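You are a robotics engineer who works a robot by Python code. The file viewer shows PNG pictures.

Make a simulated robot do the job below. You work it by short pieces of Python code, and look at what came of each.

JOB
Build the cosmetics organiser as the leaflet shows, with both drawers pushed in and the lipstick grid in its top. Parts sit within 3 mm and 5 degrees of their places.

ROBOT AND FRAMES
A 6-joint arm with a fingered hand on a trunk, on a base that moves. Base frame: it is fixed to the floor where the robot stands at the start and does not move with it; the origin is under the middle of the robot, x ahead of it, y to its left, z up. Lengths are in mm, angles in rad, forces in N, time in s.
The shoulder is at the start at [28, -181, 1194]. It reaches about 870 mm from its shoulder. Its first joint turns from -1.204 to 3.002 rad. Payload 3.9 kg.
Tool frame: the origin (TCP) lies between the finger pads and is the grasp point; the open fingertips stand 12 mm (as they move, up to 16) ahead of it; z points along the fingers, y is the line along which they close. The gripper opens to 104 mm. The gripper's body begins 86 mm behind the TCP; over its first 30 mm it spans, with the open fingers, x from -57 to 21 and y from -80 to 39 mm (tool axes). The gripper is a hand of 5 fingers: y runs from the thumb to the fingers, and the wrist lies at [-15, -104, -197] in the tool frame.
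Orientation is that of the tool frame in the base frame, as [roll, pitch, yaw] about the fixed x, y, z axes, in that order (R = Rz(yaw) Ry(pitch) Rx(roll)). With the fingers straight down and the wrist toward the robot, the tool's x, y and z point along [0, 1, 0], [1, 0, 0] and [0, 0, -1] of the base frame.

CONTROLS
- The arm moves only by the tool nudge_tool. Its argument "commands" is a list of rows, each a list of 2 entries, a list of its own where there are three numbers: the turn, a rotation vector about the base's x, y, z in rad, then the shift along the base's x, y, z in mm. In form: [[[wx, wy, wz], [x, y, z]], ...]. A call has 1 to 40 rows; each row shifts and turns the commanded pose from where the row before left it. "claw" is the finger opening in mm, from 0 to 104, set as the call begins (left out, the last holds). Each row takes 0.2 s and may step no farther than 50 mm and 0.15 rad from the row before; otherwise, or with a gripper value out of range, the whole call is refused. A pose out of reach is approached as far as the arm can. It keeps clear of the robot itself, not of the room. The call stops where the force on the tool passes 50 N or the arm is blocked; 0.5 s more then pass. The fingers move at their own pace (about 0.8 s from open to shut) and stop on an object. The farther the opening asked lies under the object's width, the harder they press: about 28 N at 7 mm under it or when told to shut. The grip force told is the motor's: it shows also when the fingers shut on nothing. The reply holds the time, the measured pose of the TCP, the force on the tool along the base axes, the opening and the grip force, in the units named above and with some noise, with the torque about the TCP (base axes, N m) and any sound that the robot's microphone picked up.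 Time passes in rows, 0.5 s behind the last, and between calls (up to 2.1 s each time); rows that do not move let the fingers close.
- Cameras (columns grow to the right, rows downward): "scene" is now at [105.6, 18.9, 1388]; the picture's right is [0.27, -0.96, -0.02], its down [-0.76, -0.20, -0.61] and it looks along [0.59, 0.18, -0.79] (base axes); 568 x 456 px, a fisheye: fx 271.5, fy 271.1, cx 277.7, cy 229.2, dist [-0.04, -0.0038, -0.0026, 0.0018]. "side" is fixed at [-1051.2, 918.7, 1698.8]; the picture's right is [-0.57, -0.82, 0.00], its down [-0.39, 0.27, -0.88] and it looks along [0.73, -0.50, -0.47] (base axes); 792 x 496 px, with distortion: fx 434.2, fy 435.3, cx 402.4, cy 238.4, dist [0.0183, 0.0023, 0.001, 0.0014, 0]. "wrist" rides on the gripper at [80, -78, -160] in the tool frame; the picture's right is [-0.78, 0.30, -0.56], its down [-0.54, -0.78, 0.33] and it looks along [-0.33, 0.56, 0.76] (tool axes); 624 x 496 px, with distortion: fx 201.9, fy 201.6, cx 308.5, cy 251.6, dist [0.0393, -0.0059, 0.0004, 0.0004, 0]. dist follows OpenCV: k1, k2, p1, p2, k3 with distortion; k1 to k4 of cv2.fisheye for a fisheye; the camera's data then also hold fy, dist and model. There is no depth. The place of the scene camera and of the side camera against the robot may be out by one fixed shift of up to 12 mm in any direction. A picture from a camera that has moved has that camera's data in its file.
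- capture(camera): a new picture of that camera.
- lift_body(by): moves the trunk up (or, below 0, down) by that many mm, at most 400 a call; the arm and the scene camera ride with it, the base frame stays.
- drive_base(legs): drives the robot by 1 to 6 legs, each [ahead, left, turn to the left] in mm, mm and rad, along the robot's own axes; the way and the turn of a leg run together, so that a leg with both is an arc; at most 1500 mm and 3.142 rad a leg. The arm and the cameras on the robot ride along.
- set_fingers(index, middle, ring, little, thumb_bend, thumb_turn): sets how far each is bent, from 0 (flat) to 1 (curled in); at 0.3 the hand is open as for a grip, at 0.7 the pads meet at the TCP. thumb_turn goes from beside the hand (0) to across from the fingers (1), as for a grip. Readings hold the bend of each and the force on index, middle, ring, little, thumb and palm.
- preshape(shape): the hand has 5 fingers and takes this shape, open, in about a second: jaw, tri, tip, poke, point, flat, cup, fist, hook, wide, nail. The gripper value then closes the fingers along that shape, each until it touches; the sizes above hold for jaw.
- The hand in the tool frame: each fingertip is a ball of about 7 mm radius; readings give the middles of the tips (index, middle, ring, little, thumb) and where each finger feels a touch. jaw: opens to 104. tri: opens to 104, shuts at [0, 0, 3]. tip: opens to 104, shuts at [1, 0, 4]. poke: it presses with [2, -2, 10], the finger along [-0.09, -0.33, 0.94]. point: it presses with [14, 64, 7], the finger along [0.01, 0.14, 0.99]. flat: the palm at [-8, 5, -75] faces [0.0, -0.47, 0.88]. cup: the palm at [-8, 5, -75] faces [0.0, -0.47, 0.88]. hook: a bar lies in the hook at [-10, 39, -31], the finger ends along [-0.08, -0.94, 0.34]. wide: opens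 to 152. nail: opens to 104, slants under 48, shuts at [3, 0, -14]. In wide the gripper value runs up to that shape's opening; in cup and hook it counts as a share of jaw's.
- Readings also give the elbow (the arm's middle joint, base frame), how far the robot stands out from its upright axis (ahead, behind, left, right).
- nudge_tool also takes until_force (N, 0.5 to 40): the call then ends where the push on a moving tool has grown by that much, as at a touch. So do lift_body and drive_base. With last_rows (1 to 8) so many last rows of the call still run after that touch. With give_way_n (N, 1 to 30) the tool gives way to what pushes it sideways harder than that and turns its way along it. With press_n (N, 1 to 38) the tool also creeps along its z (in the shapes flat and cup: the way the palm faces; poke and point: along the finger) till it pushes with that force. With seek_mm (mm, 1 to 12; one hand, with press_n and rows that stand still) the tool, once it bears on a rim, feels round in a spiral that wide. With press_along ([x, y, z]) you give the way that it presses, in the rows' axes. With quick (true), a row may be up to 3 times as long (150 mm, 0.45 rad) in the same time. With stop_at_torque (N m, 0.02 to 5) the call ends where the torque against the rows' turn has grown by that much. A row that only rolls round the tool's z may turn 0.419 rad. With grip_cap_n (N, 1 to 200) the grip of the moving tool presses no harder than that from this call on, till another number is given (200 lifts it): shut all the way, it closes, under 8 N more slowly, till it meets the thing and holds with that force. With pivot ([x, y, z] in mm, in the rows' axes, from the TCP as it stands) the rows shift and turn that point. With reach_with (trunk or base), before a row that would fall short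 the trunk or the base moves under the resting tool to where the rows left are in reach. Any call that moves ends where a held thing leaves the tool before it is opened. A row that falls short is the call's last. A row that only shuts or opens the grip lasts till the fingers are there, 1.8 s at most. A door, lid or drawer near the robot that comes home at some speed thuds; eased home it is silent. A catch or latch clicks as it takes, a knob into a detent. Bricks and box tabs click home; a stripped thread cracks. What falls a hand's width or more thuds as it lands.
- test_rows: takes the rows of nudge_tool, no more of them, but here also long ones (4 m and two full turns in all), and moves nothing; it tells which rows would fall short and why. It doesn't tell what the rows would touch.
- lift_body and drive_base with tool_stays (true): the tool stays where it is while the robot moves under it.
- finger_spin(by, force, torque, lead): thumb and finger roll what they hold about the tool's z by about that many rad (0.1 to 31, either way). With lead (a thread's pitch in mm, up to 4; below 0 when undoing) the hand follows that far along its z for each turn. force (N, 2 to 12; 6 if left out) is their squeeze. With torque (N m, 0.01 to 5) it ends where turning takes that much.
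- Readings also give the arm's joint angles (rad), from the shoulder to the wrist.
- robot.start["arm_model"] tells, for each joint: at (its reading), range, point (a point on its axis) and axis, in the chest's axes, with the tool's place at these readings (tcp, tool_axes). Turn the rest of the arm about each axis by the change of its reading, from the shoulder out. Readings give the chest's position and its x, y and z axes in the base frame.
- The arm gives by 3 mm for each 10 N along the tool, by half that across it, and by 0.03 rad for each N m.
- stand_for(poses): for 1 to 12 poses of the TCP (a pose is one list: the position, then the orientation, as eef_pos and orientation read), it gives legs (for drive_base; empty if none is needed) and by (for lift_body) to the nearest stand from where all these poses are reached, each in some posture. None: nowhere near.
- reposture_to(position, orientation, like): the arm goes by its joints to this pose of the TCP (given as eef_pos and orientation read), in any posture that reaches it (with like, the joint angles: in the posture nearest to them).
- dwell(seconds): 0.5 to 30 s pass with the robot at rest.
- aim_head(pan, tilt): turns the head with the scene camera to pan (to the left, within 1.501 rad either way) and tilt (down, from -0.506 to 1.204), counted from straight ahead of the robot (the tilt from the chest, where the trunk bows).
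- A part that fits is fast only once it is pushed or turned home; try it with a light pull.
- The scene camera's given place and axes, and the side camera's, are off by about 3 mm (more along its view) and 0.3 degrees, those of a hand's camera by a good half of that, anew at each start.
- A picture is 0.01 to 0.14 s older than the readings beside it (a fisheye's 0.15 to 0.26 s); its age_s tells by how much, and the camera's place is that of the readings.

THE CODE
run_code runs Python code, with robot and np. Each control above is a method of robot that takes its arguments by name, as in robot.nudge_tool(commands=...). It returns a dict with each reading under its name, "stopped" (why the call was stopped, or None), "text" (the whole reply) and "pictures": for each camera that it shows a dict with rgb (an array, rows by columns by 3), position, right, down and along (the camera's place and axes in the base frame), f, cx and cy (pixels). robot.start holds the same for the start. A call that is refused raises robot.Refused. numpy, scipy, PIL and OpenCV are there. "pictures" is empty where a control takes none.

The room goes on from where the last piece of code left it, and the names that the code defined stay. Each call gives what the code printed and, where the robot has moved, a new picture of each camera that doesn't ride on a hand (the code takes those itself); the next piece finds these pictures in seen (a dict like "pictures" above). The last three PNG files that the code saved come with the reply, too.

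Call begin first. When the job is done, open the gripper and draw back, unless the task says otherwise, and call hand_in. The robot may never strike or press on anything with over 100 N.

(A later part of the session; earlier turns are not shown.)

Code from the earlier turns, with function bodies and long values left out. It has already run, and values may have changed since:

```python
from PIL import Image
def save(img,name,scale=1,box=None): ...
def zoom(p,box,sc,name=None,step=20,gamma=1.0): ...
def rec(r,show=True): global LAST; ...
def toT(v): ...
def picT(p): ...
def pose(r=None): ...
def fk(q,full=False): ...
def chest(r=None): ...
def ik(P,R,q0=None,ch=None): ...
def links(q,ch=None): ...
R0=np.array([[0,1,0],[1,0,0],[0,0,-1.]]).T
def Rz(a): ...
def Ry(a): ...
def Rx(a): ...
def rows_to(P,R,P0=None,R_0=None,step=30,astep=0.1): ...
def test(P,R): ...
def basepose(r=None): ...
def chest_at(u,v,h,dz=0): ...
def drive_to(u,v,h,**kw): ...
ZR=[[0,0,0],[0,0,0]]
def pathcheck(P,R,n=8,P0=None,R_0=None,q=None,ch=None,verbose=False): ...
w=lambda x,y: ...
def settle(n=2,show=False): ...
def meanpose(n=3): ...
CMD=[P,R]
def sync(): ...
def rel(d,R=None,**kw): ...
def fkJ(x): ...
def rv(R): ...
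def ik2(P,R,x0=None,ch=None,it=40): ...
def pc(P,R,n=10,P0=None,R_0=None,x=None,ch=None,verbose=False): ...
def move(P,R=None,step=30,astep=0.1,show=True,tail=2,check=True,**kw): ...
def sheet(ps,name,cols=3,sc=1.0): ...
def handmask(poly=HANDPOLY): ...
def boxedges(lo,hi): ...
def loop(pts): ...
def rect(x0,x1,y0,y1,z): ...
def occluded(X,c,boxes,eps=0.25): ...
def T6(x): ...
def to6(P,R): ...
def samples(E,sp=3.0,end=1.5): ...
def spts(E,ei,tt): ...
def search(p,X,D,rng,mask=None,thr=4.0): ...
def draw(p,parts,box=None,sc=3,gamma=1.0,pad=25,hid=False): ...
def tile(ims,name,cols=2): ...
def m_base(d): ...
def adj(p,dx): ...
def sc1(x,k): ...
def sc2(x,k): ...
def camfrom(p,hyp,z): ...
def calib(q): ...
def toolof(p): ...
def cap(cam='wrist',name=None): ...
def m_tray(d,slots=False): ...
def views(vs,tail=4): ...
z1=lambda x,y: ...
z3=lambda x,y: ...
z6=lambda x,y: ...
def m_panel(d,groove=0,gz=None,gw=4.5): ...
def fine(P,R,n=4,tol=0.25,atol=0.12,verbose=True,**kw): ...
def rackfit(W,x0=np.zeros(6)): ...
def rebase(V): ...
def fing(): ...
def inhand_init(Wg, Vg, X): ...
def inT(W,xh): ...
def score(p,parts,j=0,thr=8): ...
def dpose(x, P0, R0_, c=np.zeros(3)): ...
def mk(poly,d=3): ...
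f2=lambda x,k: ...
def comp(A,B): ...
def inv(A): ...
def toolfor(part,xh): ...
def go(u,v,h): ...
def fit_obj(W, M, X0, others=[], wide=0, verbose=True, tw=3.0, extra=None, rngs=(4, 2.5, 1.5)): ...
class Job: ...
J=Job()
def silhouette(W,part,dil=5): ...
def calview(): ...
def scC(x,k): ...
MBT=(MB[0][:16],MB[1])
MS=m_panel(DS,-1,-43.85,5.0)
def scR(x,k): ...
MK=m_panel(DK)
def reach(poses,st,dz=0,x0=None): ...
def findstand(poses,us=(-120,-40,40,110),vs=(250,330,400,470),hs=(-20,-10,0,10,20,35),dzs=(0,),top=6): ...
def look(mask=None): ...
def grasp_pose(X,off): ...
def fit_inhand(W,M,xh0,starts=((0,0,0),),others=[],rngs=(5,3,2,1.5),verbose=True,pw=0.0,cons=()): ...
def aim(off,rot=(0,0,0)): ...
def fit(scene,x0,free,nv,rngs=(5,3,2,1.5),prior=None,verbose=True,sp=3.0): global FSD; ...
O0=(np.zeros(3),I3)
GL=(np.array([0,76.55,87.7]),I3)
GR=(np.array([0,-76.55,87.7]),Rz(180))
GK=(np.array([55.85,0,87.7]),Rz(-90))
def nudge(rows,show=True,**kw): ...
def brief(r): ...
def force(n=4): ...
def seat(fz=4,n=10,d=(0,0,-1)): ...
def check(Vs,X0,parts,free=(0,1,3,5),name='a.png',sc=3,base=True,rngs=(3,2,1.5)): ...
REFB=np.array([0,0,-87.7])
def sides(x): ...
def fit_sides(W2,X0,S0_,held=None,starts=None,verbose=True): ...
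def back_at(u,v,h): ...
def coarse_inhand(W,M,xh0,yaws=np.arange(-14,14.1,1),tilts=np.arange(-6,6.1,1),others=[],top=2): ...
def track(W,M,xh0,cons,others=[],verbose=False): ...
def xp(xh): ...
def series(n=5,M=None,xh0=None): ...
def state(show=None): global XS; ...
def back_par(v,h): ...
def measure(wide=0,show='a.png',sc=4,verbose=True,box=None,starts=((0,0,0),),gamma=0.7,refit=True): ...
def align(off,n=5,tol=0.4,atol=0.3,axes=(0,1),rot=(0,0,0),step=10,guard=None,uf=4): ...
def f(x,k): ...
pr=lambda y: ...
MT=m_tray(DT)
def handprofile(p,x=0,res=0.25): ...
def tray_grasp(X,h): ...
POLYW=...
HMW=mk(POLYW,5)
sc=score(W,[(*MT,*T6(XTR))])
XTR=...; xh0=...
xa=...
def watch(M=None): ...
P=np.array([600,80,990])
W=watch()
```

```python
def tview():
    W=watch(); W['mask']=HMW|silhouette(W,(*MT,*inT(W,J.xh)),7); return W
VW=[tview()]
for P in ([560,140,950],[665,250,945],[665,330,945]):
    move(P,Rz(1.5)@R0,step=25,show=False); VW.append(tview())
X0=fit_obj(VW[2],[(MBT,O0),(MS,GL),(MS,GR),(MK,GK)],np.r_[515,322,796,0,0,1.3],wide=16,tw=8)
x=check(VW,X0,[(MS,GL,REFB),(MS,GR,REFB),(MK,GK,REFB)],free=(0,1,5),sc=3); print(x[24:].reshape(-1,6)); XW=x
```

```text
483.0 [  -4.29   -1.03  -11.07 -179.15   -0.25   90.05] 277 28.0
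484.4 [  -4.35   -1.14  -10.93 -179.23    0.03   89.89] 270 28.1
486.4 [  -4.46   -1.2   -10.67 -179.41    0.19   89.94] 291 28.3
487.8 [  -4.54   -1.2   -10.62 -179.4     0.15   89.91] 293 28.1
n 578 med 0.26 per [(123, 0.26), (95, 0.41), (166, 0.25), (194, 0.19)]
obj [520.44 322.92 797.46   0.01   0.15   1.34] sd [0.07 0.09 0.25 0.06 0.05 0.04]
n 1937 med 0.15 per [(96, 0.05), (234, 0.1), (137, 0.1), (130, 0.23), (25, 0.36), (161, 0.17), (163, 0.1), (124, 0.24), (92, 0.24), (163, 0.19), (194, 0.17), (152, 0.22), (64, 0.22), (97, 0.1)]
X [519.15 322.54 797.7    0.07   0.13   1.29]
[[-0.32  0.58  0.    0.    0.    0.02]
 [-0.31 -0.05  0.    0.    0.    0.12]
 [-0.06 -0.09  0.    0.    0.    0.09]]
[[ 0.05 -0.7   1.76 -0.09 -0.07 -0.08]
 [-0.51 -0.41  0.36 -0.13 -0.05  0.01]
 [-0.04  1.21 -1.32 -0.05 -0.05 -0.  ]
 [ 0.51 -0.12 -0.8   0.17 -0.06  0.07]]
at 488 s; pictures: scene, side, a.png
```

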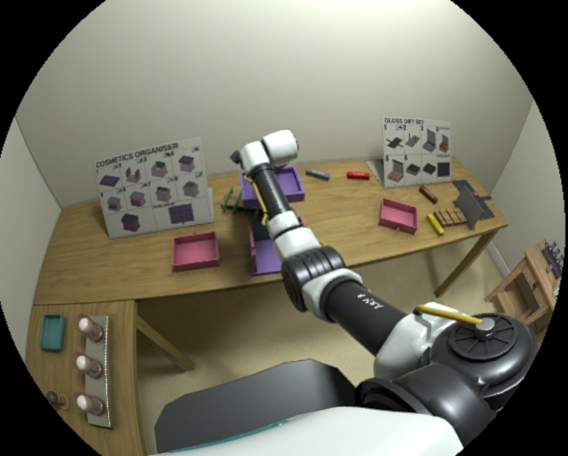

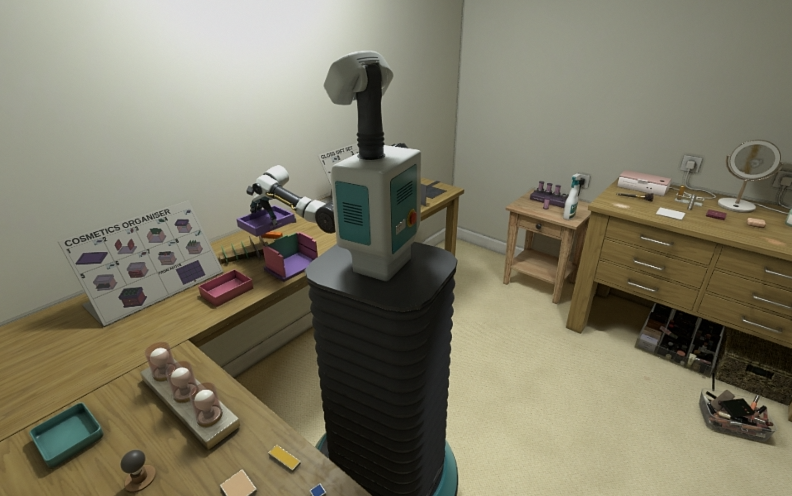

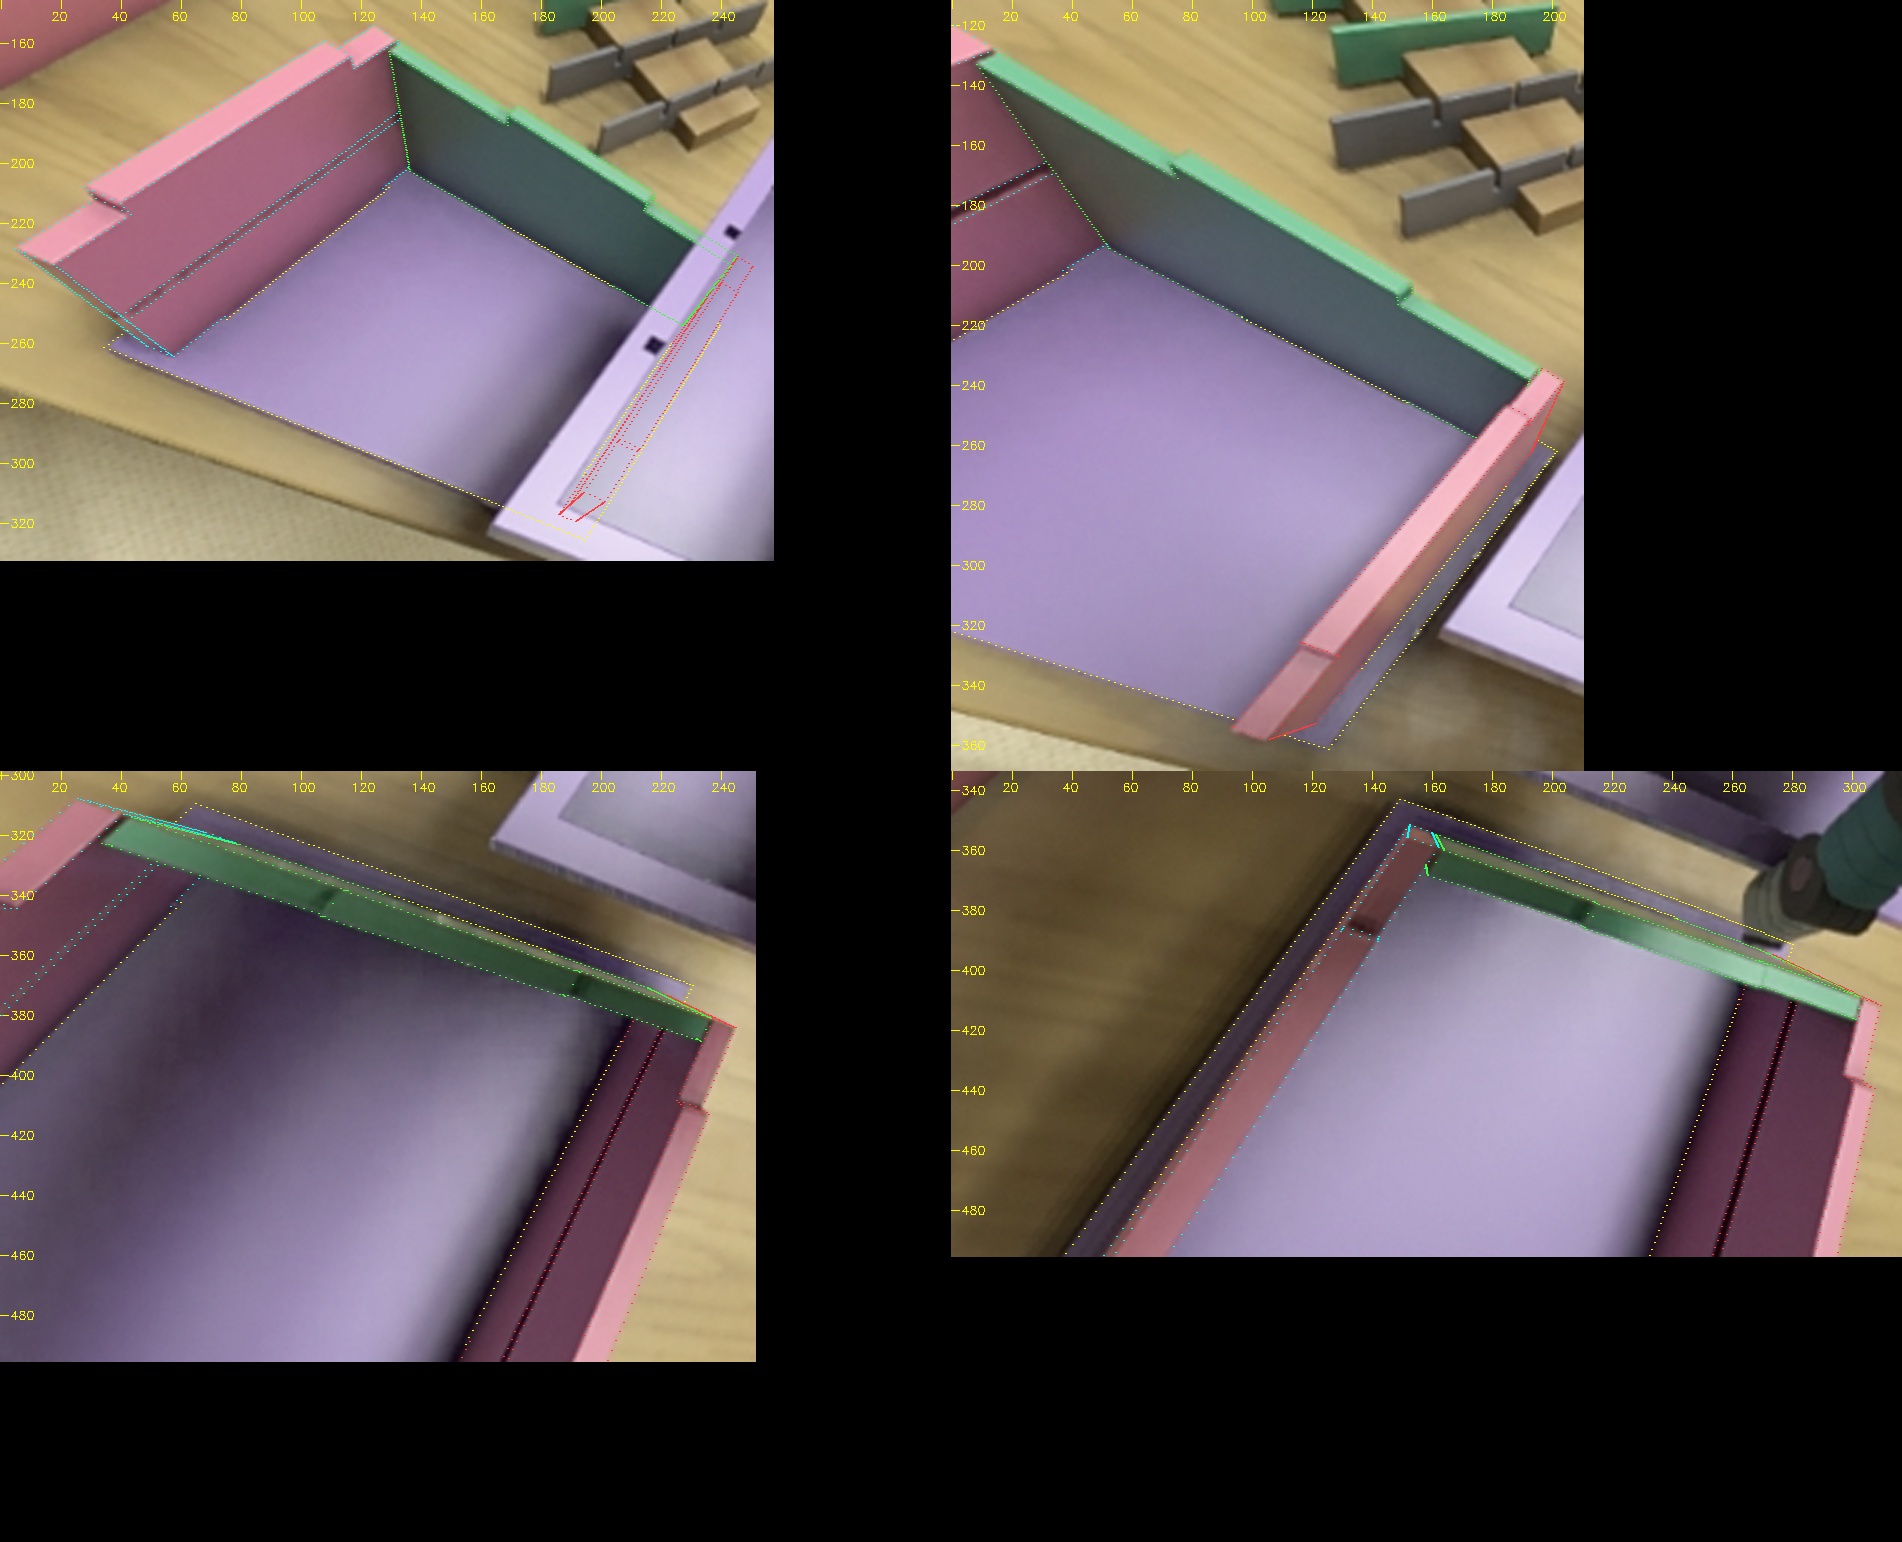

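```python
J.M=MT; J.mask=HMW; J.cons=[]; J.goal=(np.array([-0.1,0.27,122.0]),Rz(0.07)); J.fixed=[(MBT,O0),(MS,GL),(MS,GR),(MK,GK)]
J.xh0=J.xh.copy(); J.pw=np.ones(6)*0.05; J.hide=[]; J.rngs=(3,2,1.5); J.ref=np.array([0,0,-34.3]); J.X=XW[:6].copy()
measure(show=None); J.xh0=J.xh.copy(); X1=J.X.copy()
J.X=XW[:6].copy(); J.X[2]=796.5; J.X[3:5]=0
P,R=aim((0,0,19)); print(P,CMD[0])
move([P[0],P[1],CMD[0][2]],R,step=35,tail=0,show=False); move(P,R,step=10)
XA=J.X.copy()
measure(show='a.png',sc=2,box=(0,0,624,496))
```

```text
n 370 med 0.17 per [(370, 0.17)]
score 291 change [-0.01  0.   -0.01 -0.02 -0.01  0.  ] sd [0.06 0.06 0.15 0.14 0.15 0.05] cons err []
n 418 med 0.24 per [(151, 0.29), (65, 0.29), (98, 0.13), (104, 0.32)]
obj [519.97 323.45 796.73  -0.01  -0.04   1.34] sd [0.11 0.08 0.19 0.05 0.06 0.07]
xh [ -4.54  -1.2  -10.63   0.58   0.17 -90.09] sc 292 X [519.97 323.45 796.73   1.34] REL [144.34  -1.38  36.8 ] rot [ 0.43 -0.34  0.27]
[520.12 327.27 926.82] [665. 330. 945.]
t 490.2 P [518.7 328.5 928. ] rpy [-0.6  0.1  1. ] F [-0.7 -0.2 -4.1] M [ 0.05 -0.03 -0.02] gap 127.3 gf 28.3 stop 
n 371 med 0.18 per [(371, 0.18)]
score 275 change [-0.05 -0.1   0.31 -0.18 -0.01 -0.18] sd [0.07 0.06 0.15 0.15 0.14 0.05] cons err []
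n 92 med 0.36 per [(30, 0.28), (14, 0.5), (26, 0.35), (22, 0.39)]
obj [515.05 323.18 914.83   0.01  -0.01   1.92] sd [0.14 0.27 0.36 0.07 0.07 0.12]
xh [ -4.59  -1.32 -10.32   0.58   0.36 -90.27] sc 276 X [515.05 323.18 914.83   1.92] REL [  4.08  -0.8  -99.65] rot [ 0.06 -0.22 -0.56]
at 490 s; pictures: scene, side, a.png
```

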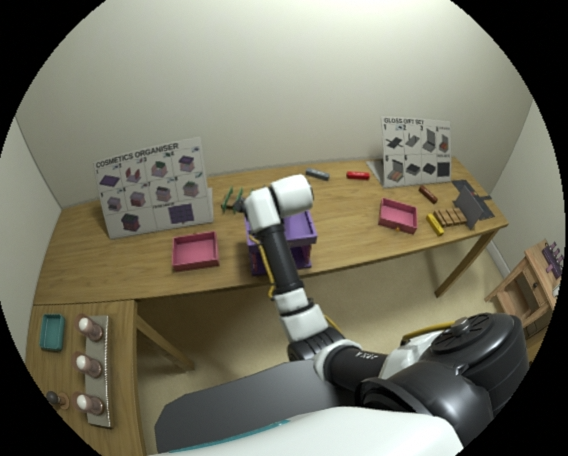

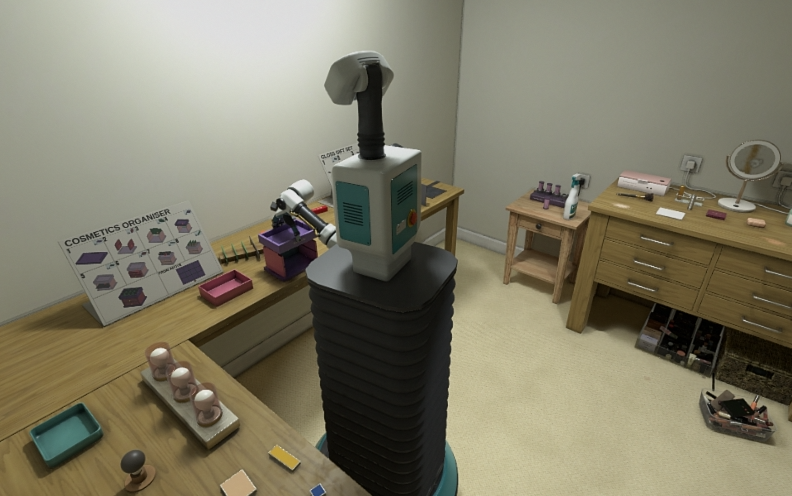

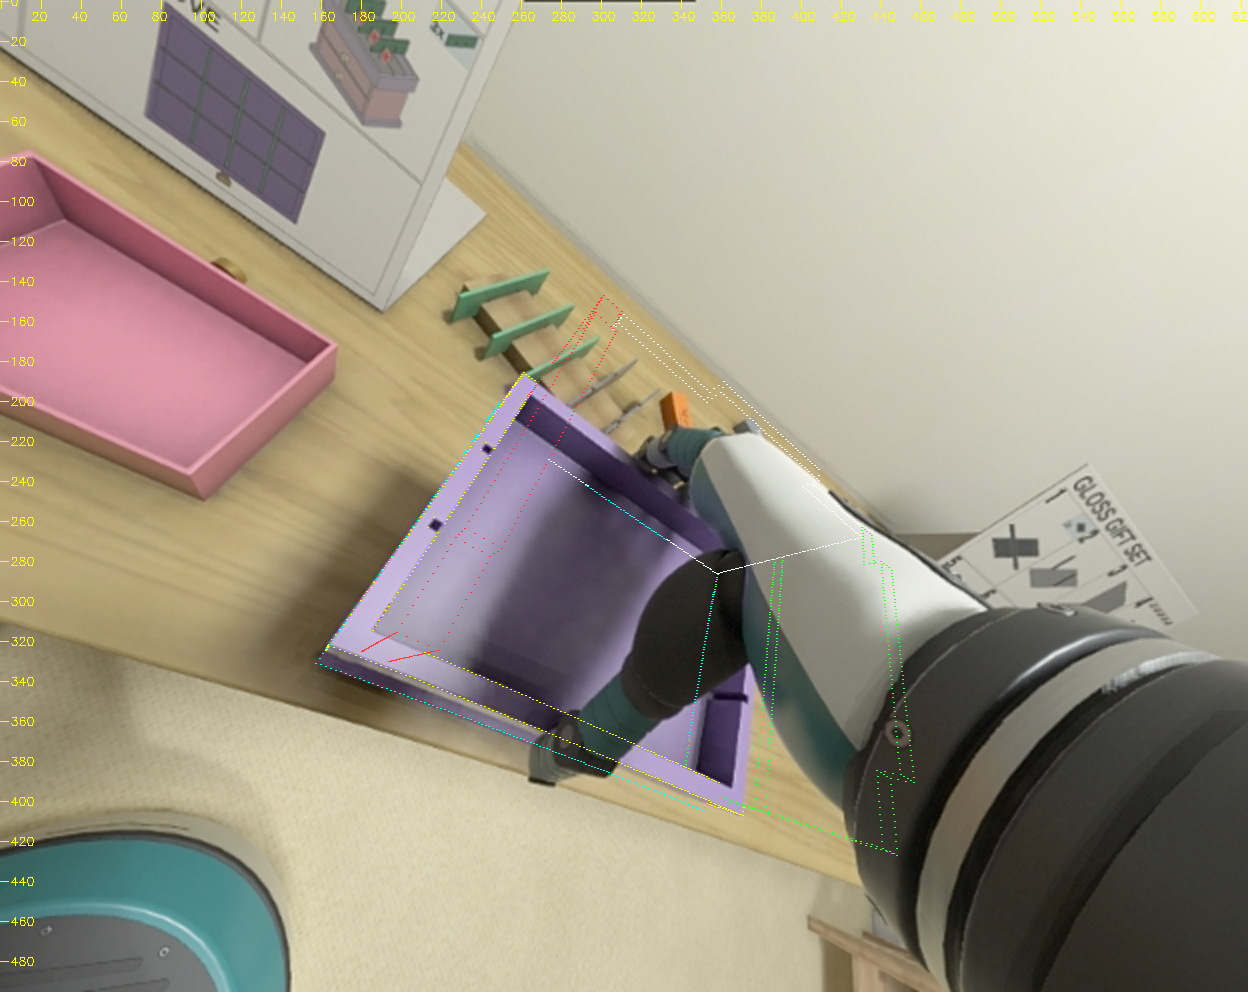

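```python
J.X=XA.copy(); J.X[:2]=(XA[:2]+X1[:2])/2; XT=J.X.copy(); print(XT)
W=J.W
def allparts(W,X=None):
    X=J.X if X is None else X
    return [(*J.M,*inT(W,J.xh))]+[(*m,*comp(T6(X),o)) for m,o in J.fixed]
def showrel(W):
    J.rel=comp(inv(comp(T6(J.X),J.goal)),inT(W,J.xh)); e=J.rel[0]+J.rel[1]@J.ref-J.ref; print('REL',J.goal[1]@e,'rot',J.goal[1]@np.degrees(rv(J.rel[1]))); return J.goal[1]@e
showrel(W)
Image.fromarray(np.vstack([draw(W,allparts(W),box=(150,300,390,420),sc=6,gamma=.7),zoom(W,(150,300,390,420),6,gamma=.7)])).save('a.png')
```

```text
[519.56 323.   796.5    0.     0.     1.29]
REL [-0.42 -0.47 18.68] rot [ 0.06 -0.23  0.08]
at 490 s; pictures: a.png
```

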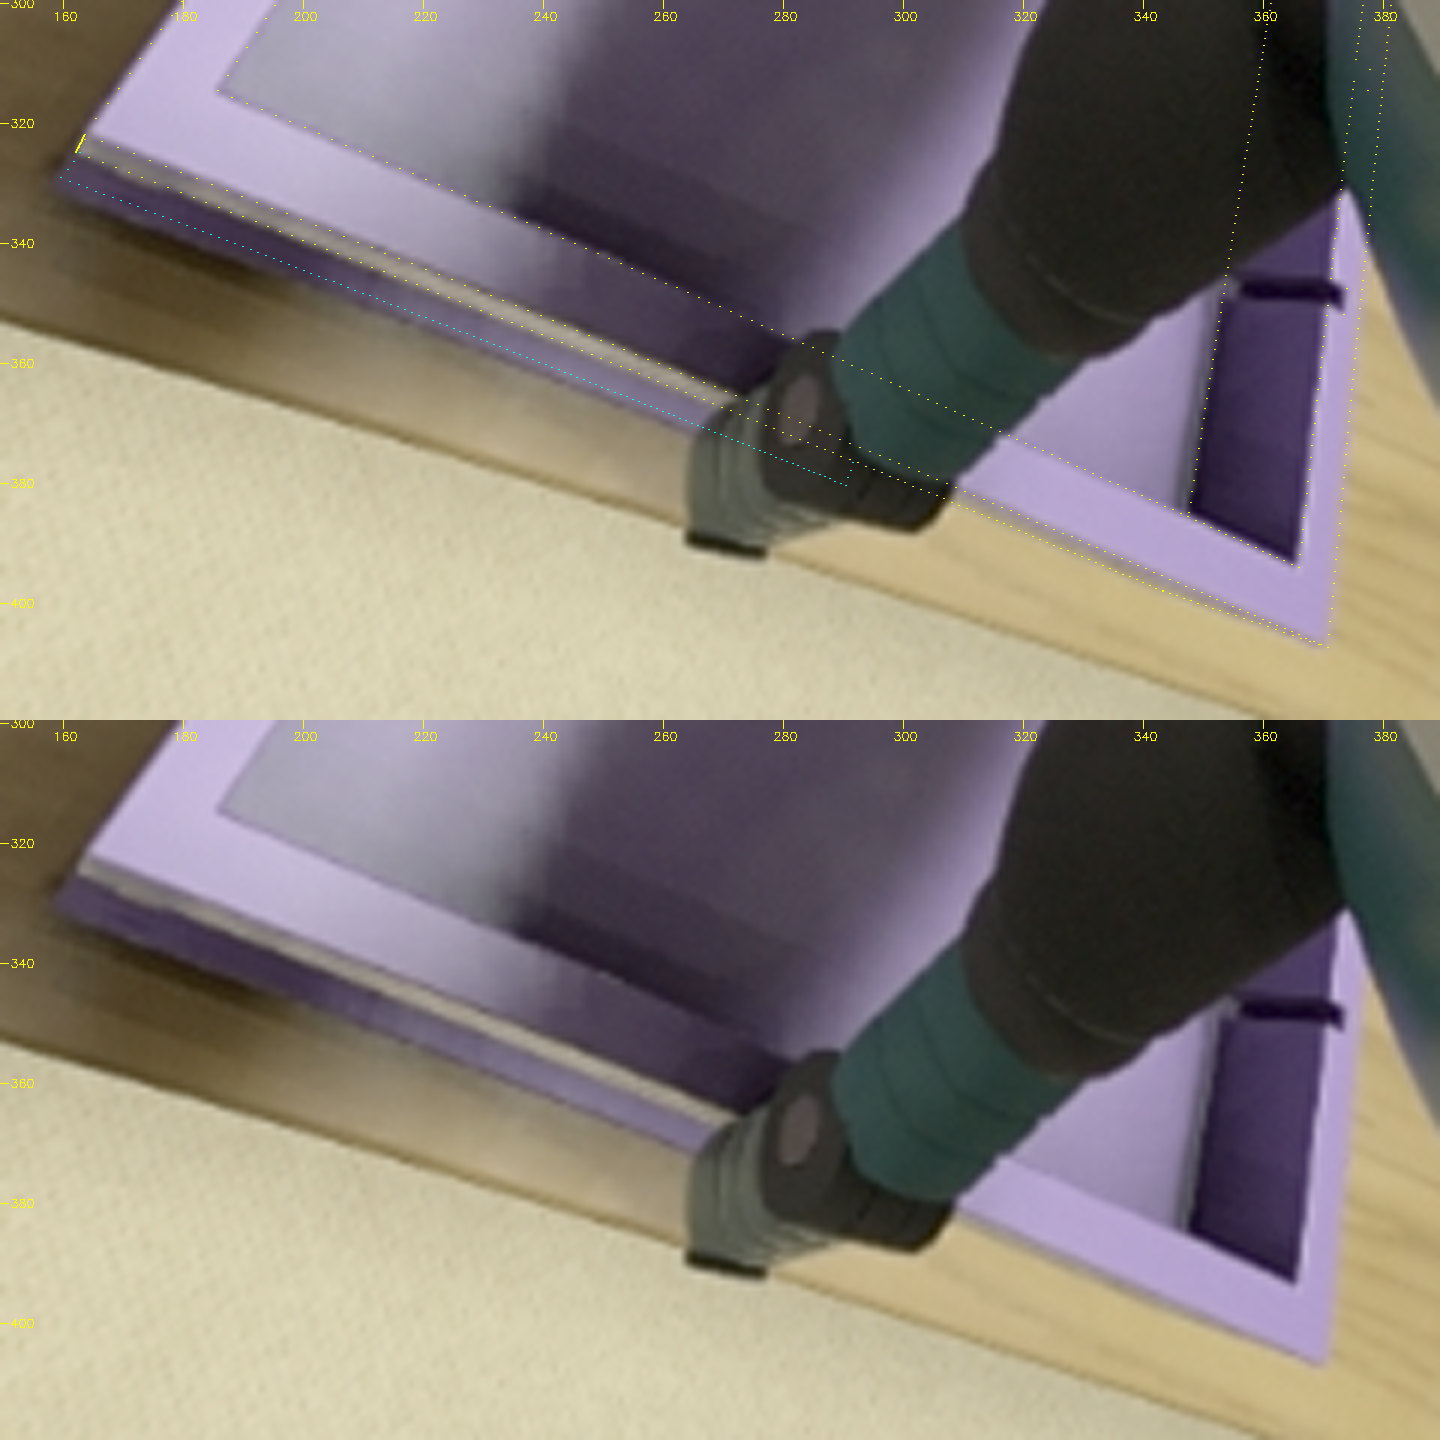

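```python
def fitxy(W,X0,free=(0,1),fixed=None,rngs=(3,2,1.5),dil=3):
    held=(*J.M,*inT(W,J.xh)); W2=dict(W); W2['mask']=J.mask|silhouette(W,held,dil)
    fx=J.fixed if fixed is None else fixed
    x=fit(lambda x,k:(W2,[(*m,*comp(T6(x),o)) for m,o in fx]+[([],held[1],held[2],held[3])]),X0,list(free),1,rngs=rngs,prior=lambda y:(y-X0)*0.1,sp=1.5)
    print('fitxy',x,FSD); return x
fitxy(J.W,XT)
def tm(free=(0,1),show=None,box=(120,180,390,420),sc=5):
    W=look(J.mask); J.W=W; J.xh=fit_inhand(W,MT,J.xh,rngs=(2,1.5),verbose=False); J.X=fitxy(W,J.X,free); e=showrel(W); print('xh',J.xh,LAST['clock'])
    if show: Image.fromarray(draw(W,allparts(W),box=box,sc=sc,gamma=.7)).save(show)
    return e
P,R=aim((20,-22,13)); move(P,R,step=12,until_force=4)
tm((0,1,2,5),'a.png')
```

```text
n 100 med 0.12 per [(100, 0.12)]
fitxy [518.63 323.78 796.5    0.     0.     1.29] [0.1  0.38]
t 492.3 P [540.8 306.3 921.5] rpy [-0.4  0.2  1.2] F [-0.8  0.1 -4.5] M [ 0.02 -0.02 -0.02] gap 127.0 gf 27.9 stop 
n 685 med 0.39 per [(190, 0.34), (418, 0.5), (33, 0.24), (44, 0.12)]
fitxy [517.84 322.76 796.97   0.     0.     1.49] [0.08 0.08 0.32 0.06]
REL [ 21.4  -20.7   12.12] rot [ 1.04 -0.15 -0.63]
xh [  -3.99   -1.64   -9.93 -178.59    0.38   90.24] 492.3
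at 492 s; pictures: scene, side, a.png
```

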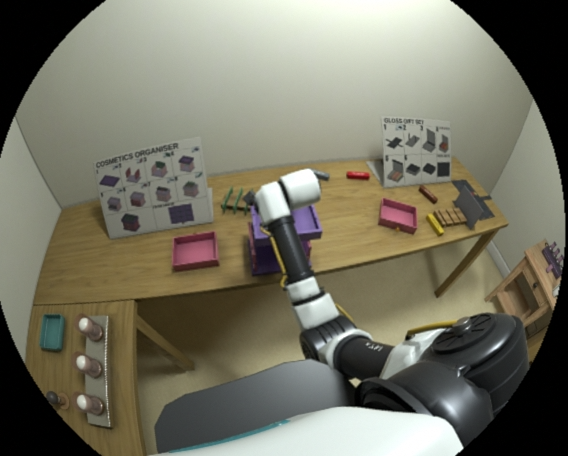

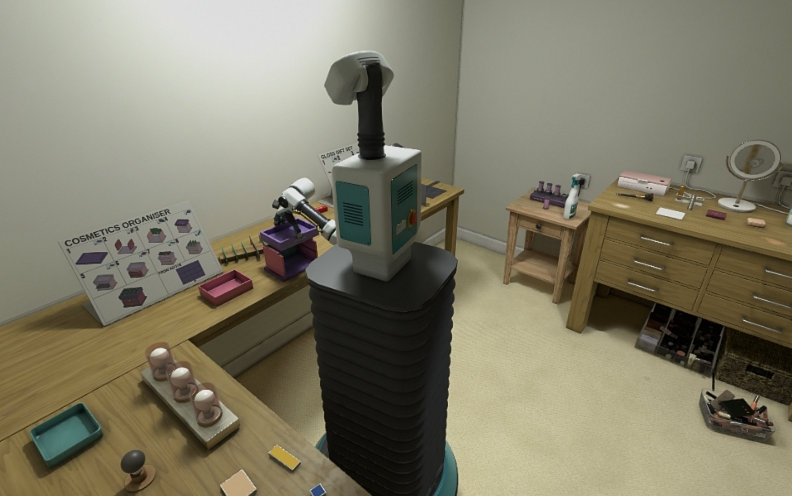

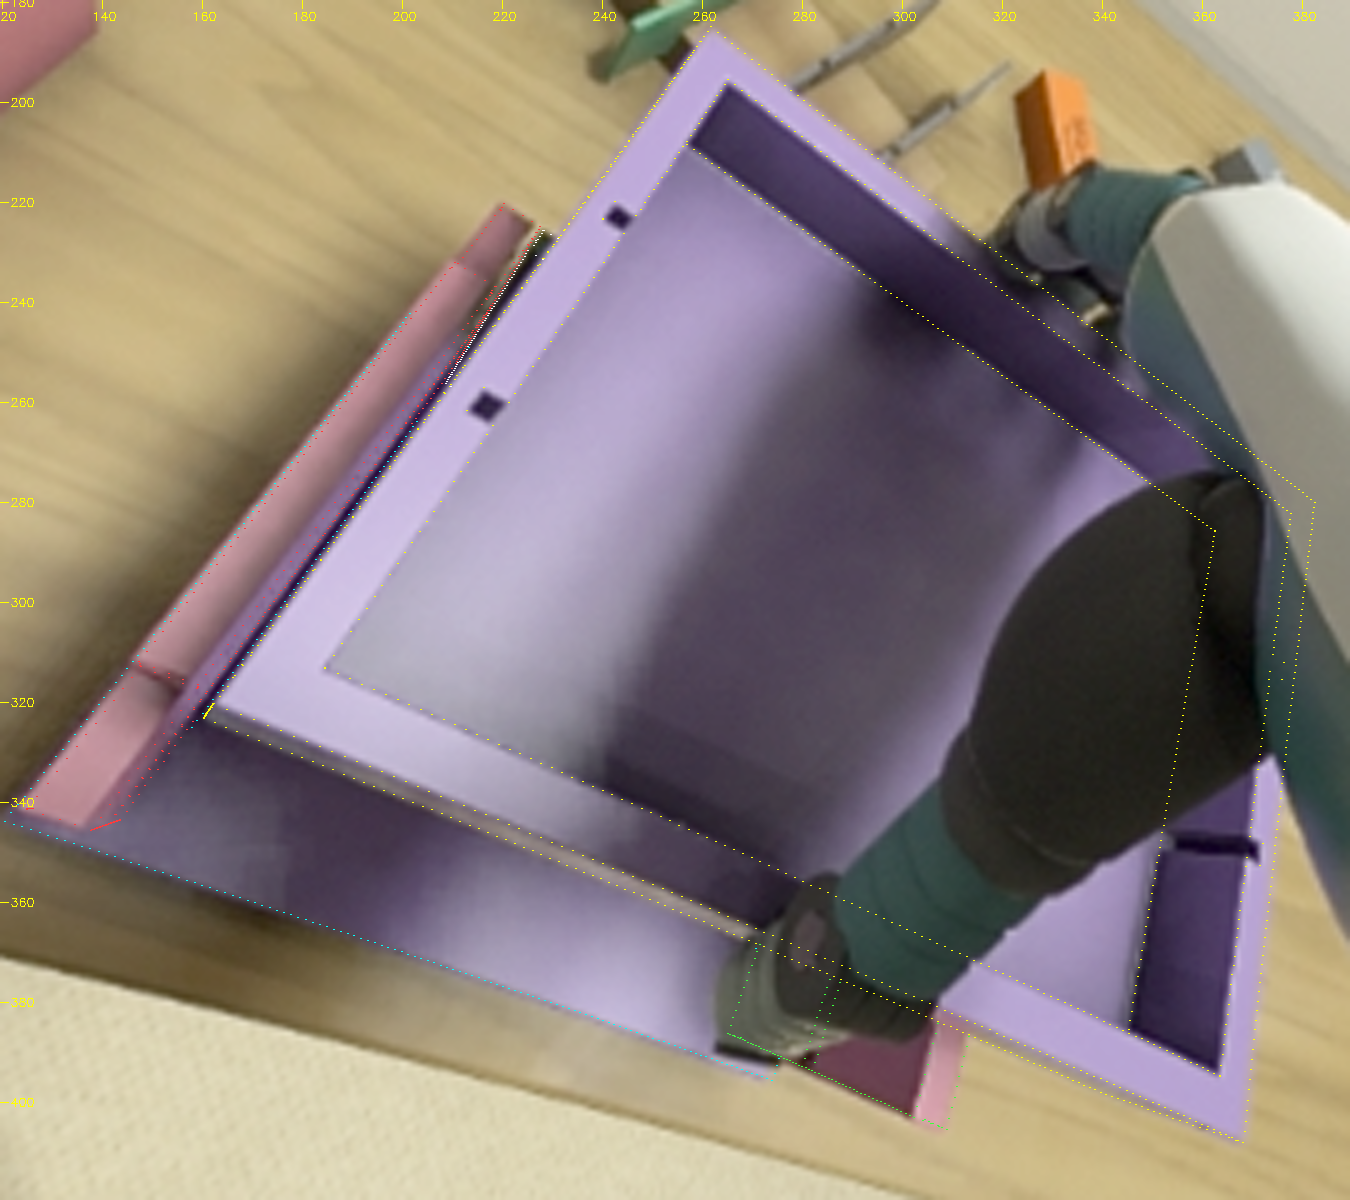

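```python
GL2=(GL[0]+[-0.32,0.58,0],GL[1]); GR2=(GR[0]+[-0.31,-0.05,0],GR[1]); GK2=(GK[0]+[-0.06,-0.09,0],GK[1])
J.fixed=[(MBT,O0),(MS,GL2),(MS,GR2),(MK,GK2)]
W=J.W
for k in range(2):
    J.xh=fit_inhand(W,MT,J.xh,rngs=(3,2,1.5,1.5),verbose=True); print(J.xh)
# only the top outline of the walls (vertical faces are seen edge-on)
def toponly(M):
    return [e for e in M[0] if min(e[0][2],e[1][2])>-0.1],M[1]
FT=[(MBT,O0),(toponly(MS),GL2),(toponly(MS),GR2),(toponly(MK),GK2)]
for st in ([0,0],[0,1.5]):
    X=fitxy(W,XT+np.r_[st,0,0,0,0],(0,1,2,5),fixed=FT,rngs=(3,2,1.5,1.5))
J.X=X; showrel(W)
Image.fromarray(draw(W,allparts(W),box=(115,180,385,420),sc=5,gamma=.7)).save('a.png')
```

```text
n 425 med 0.18 per [(425, 0.18)]
score 326 change [-0.    0.    0.01 -0.   -0.   -0.  ] sd [0.06 0.06 0.13 0.14 0.12 0.05] cons err []
[  -4.     -1.64   -9.92 -178.59    0.38   90.24]
n 425 med 0.18 per [(425, 0.18)]
score 326 change [ 0.   -0.   -0.01  0.    0.   -0.  ] sd [0.05 0.06 0.13 0.14 0.12 0.05] cons err []
[  -3.99   -1.64   -9.93 -178.59    0.38   90.24]
n 403 med 0.13 per [(190, 0.13), (189, 0.13), (19, 0.09), (5, 0.12)]
fitxy [517.95 323.1  797.16   0.     0.     1.51] [0.07 0.04 0.25 0.05]
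n 403 med 0.13 per [(190, 0.13), (189, 0.13), (19, 0.09), (5, 0.13)]
fitxy [517.95 323.1  797.16   0.     0.     1.51] [0.07 0.04 0.25 0.05]
REL [ 21.27 -21.04  11.93] rot [ 1.04 -0.15 -0.64]
at 492 s; pictures: a.png
```

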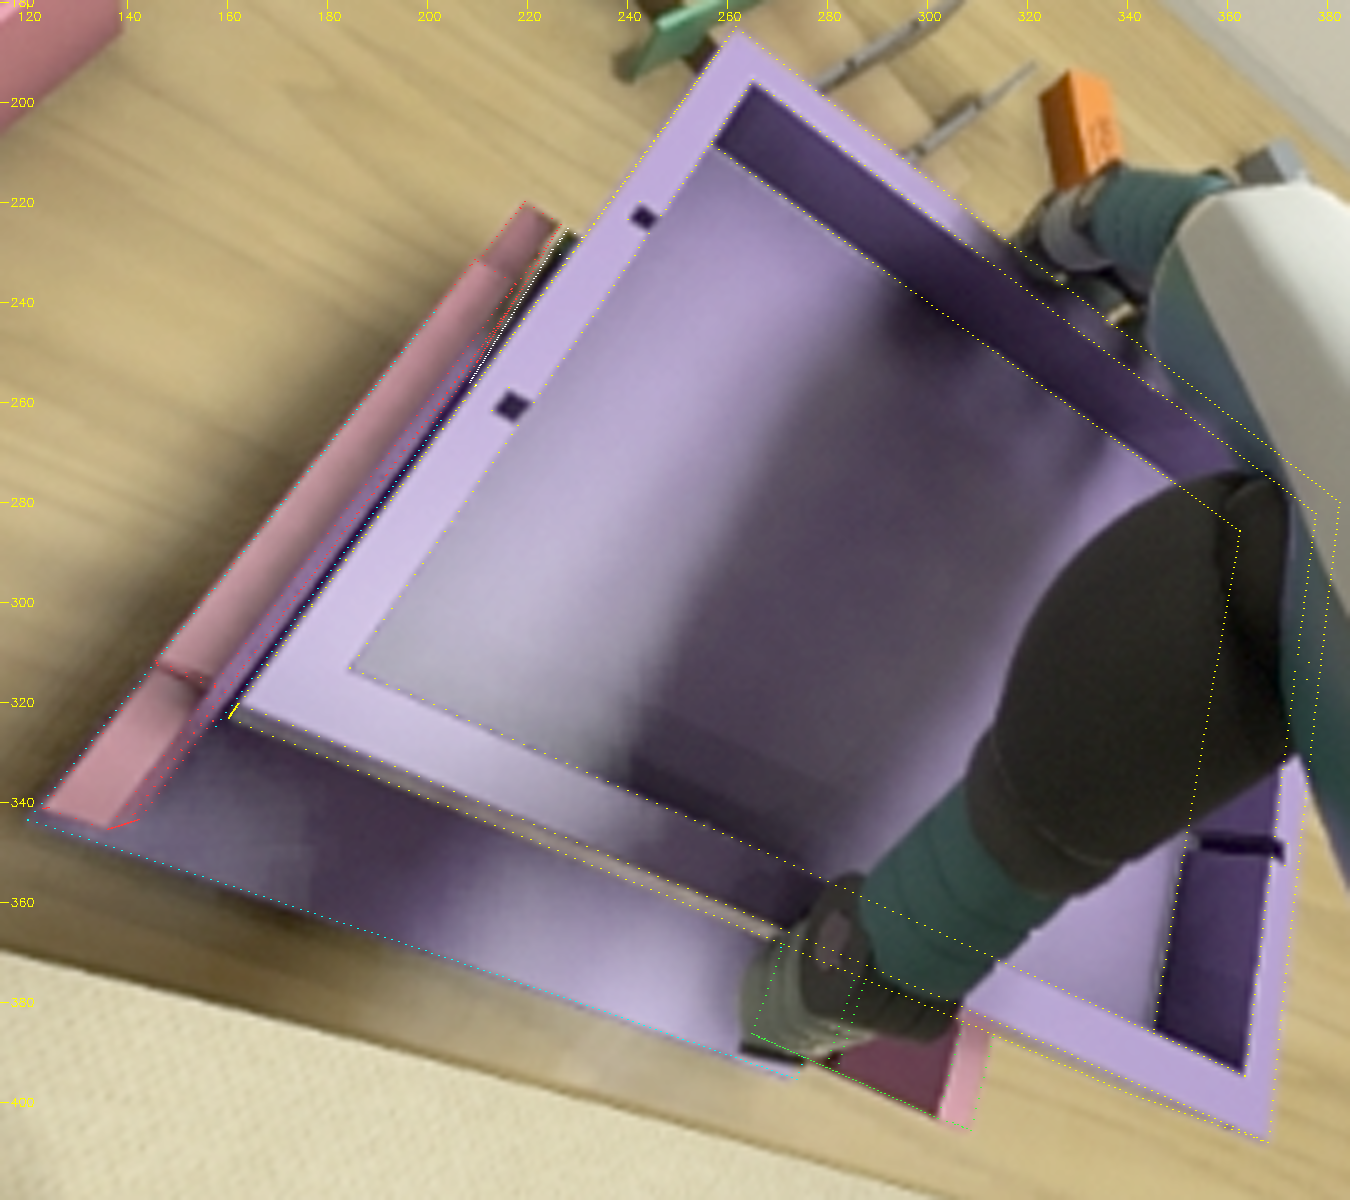

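```python
J.X=np.array([518.2,323.2,796.8,0,0,1.45]); XT=J.X.copy()
J.xh=(J.xh+np.array([-4.59,-1.32,-10.0,-179.42,0.36,89.73]))/2
P,R=aim((0,0,11)); move(P,R,step=12,until_force=4)
e=tm((0,1),'a.png',box=(150,300,390,420),sc=6)
```

```text
t 494.1 P [520.2 328.  920. ] rpy [-1.2  0.4  1.5] F [ 0.4  0.5 -4.3] M [-0.01 -0.04  0.  ] gap 127.1 gf 27.9 stop 
n 100 med 0.13 per [(100, 0.13)]
fitxy [517.44 324.92 796.8    0.     0.     1.45] [0.1  0.39]
REL [ 0.54 -1.39 10.92] rot [ 0.15 -0.12 -0.26]
xh [  -4.08   -1.74   -9.86 -178.56    0.53   90.3 ] 494.1
at 494 s; pictures: scene, side, a.png
```

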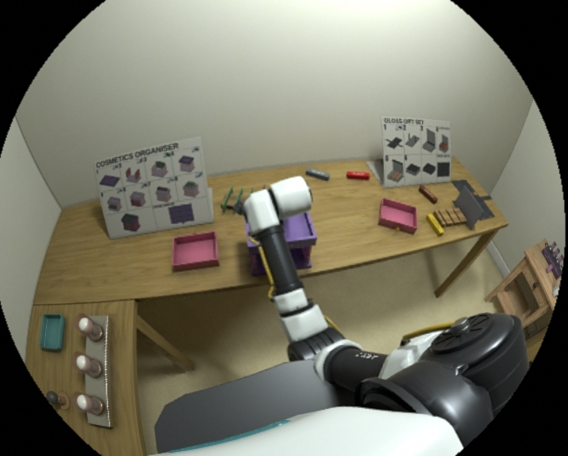

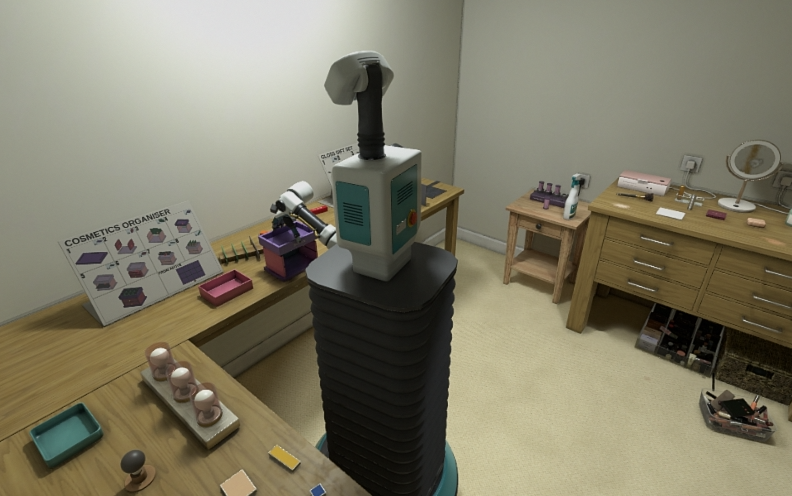

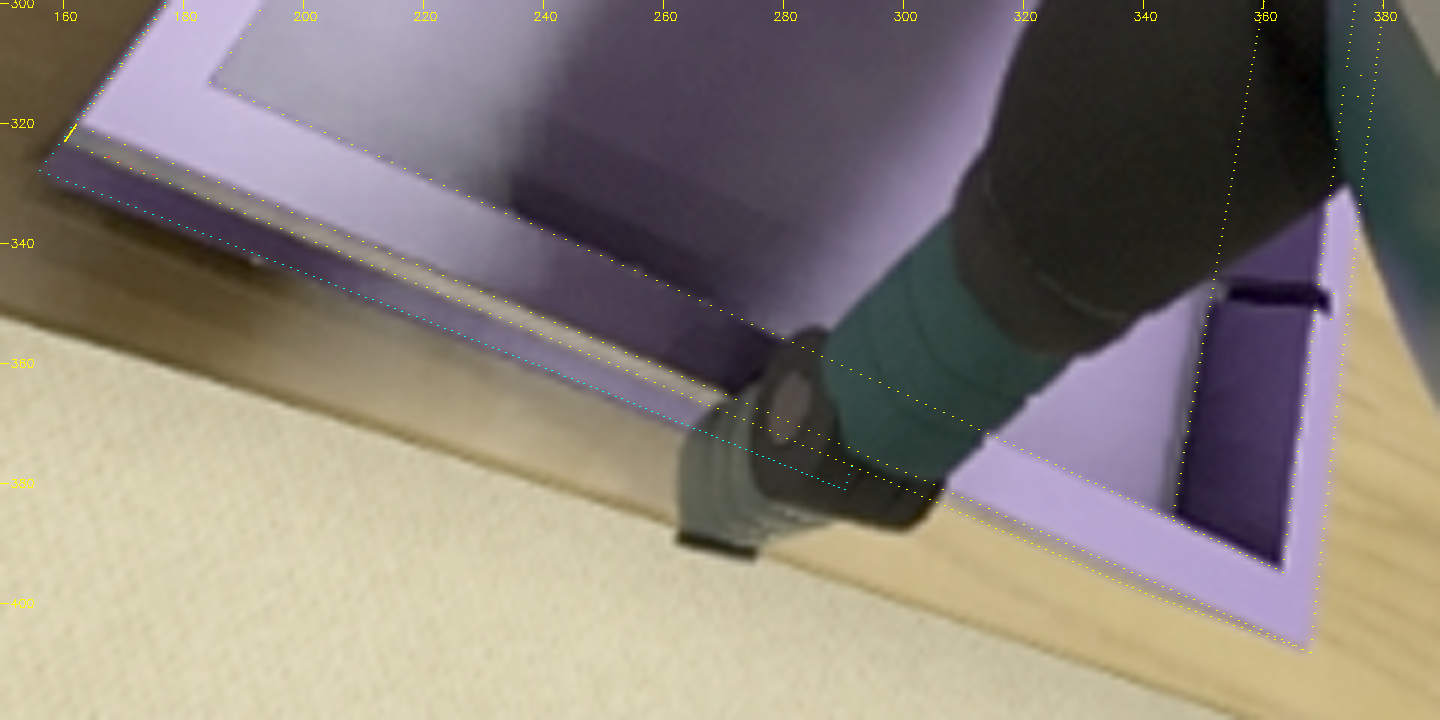

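```python
rel((-0.5,0.6,-1.5),Rz(0.25)@CMD[1],show=False,tail=1)
r=rel((0,0,-12),step=1.5,until_force=4,tail=1); print(r['stopped'], r['text'][-300:])
print(force())
e=tm((0,1),'a.png',box=(150,300,390,420),sc=6)
```

```text
t 497.0 P [519.1 328.4 910.4] rpy [-1.1  0.8  1.6] F [ 0.5  1.8 -1.5] M [ 0.03  0.06 -0.01] gap 127.1 gf 28.0 stop stopped in row 8: the force on the tool changed by as much as was aske
stopped in row 8: the force on the tool changed by as much as was asked; the commanded pose now lies on the row's line, as far along as the tool got osition: [-185.2, 368.5, 1295.0]
chest axes: [[0.857, 0.5153, -0.0113], [-0.5153, 0.857, 0.002], [0.0107, 0.0041, 0.9999]]
head pan, tilt: [-0.4, 0.85]
stopped in row 8: the force on the tool changed by as much as was asked; the commanded pose now lies on the row's line, as far along as the tool got
[ 1.15  0.7  -2.8 ]
n 94 med 0.11 per [(94, 0.11)]
fitxy [517.8  324.76 796.8    0.     0.     1.45] [0.09 0.62]
REL [-0.32 -0.87  1.48] rot [0.08 0.04 0.04]
xh [  -4.3    -1.7    -9.76 -178.63    0.6    90.05] 497.9
at 498 s; pictures: scene, side, a.png
```

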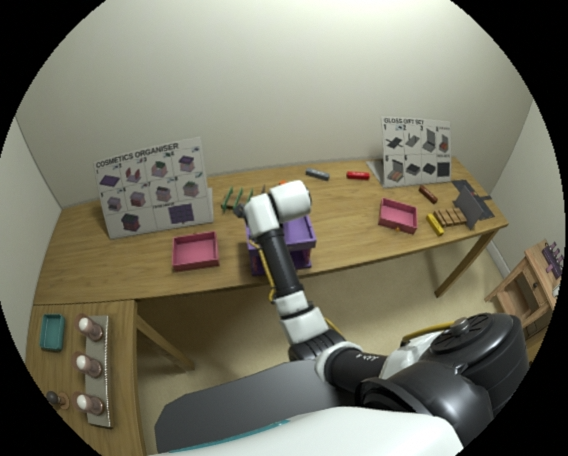

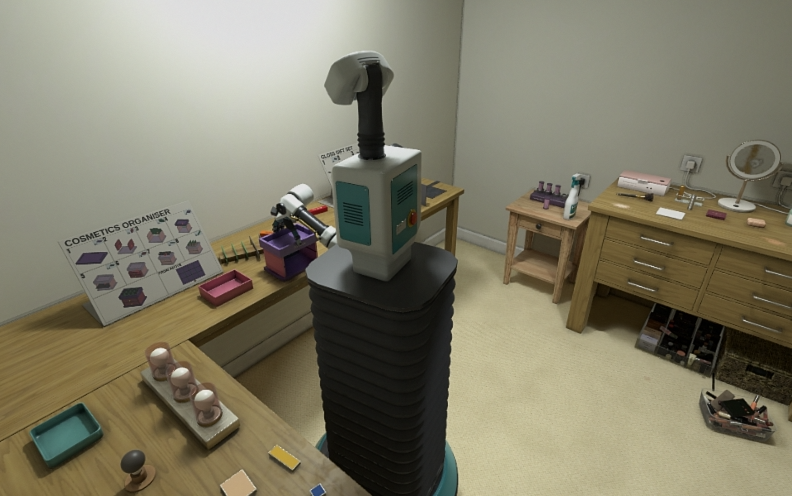

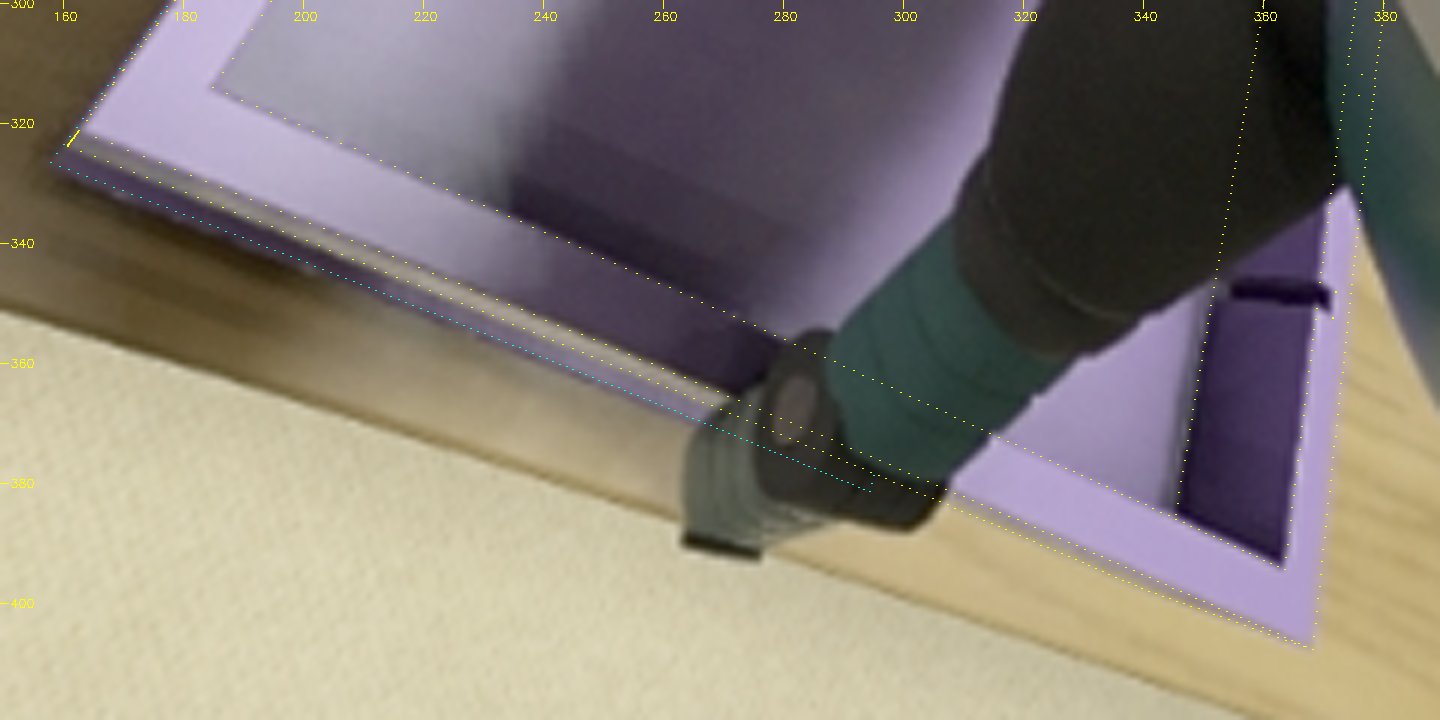

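```python
for i in range(7):
    r=rel((0,0,-1.5),step=0.75,until_force=10,tail=1,show=False); F=force(3); print(CMD[0].round(1),pose()[0].round(1),bool(r['stopped']),F.round(1),toT(LAST['moment']).round(2),r['extra'])
    if F[2]>9: break
e=tm((0,1),'a.png',box=(120,170,390,420),sc=4)
```

```text
[518.9 328.2 908.9] [518.7 328.9 910.1] False [1.7 0.4 1. ] [ 0.04  0.18 -0.01] []
[518.9 328.2 907.4] [517.6 328.5 910.6] False [ 1.9 -0.7  2.9] [0.01 0.23 0.01] []
[518.9 328.2 905.9] [517.6 328.2 910.6] False [ 1.9 -0.5  4.9] [0.02 0.27 0.02] []
[518.9 328.2 904.4] [518.6 329.4 910.4] False [1.1 0.7 8.3] [-0.03  0.27  0.  ] []
[518.9 328.2 902.9] [518.7 329.2 910.3] False [ 0.8  1.2 11.7] [-0.04  0.38  0.01] []
n 90 med 0.2 per [(90, 0.2)]
fitxy [516.67 325.13 796.8    0.     0.     1.45] [0.11 0.55]
REL [ 0.78 -1.   -5.38] rot [ 0.22  0.29 -0.1 ]
xh [  -4.11   -1.59  -10.42 -178.63    0.4    90.12] 505.4
at 505 s; pictures: scene, side, a.png
```

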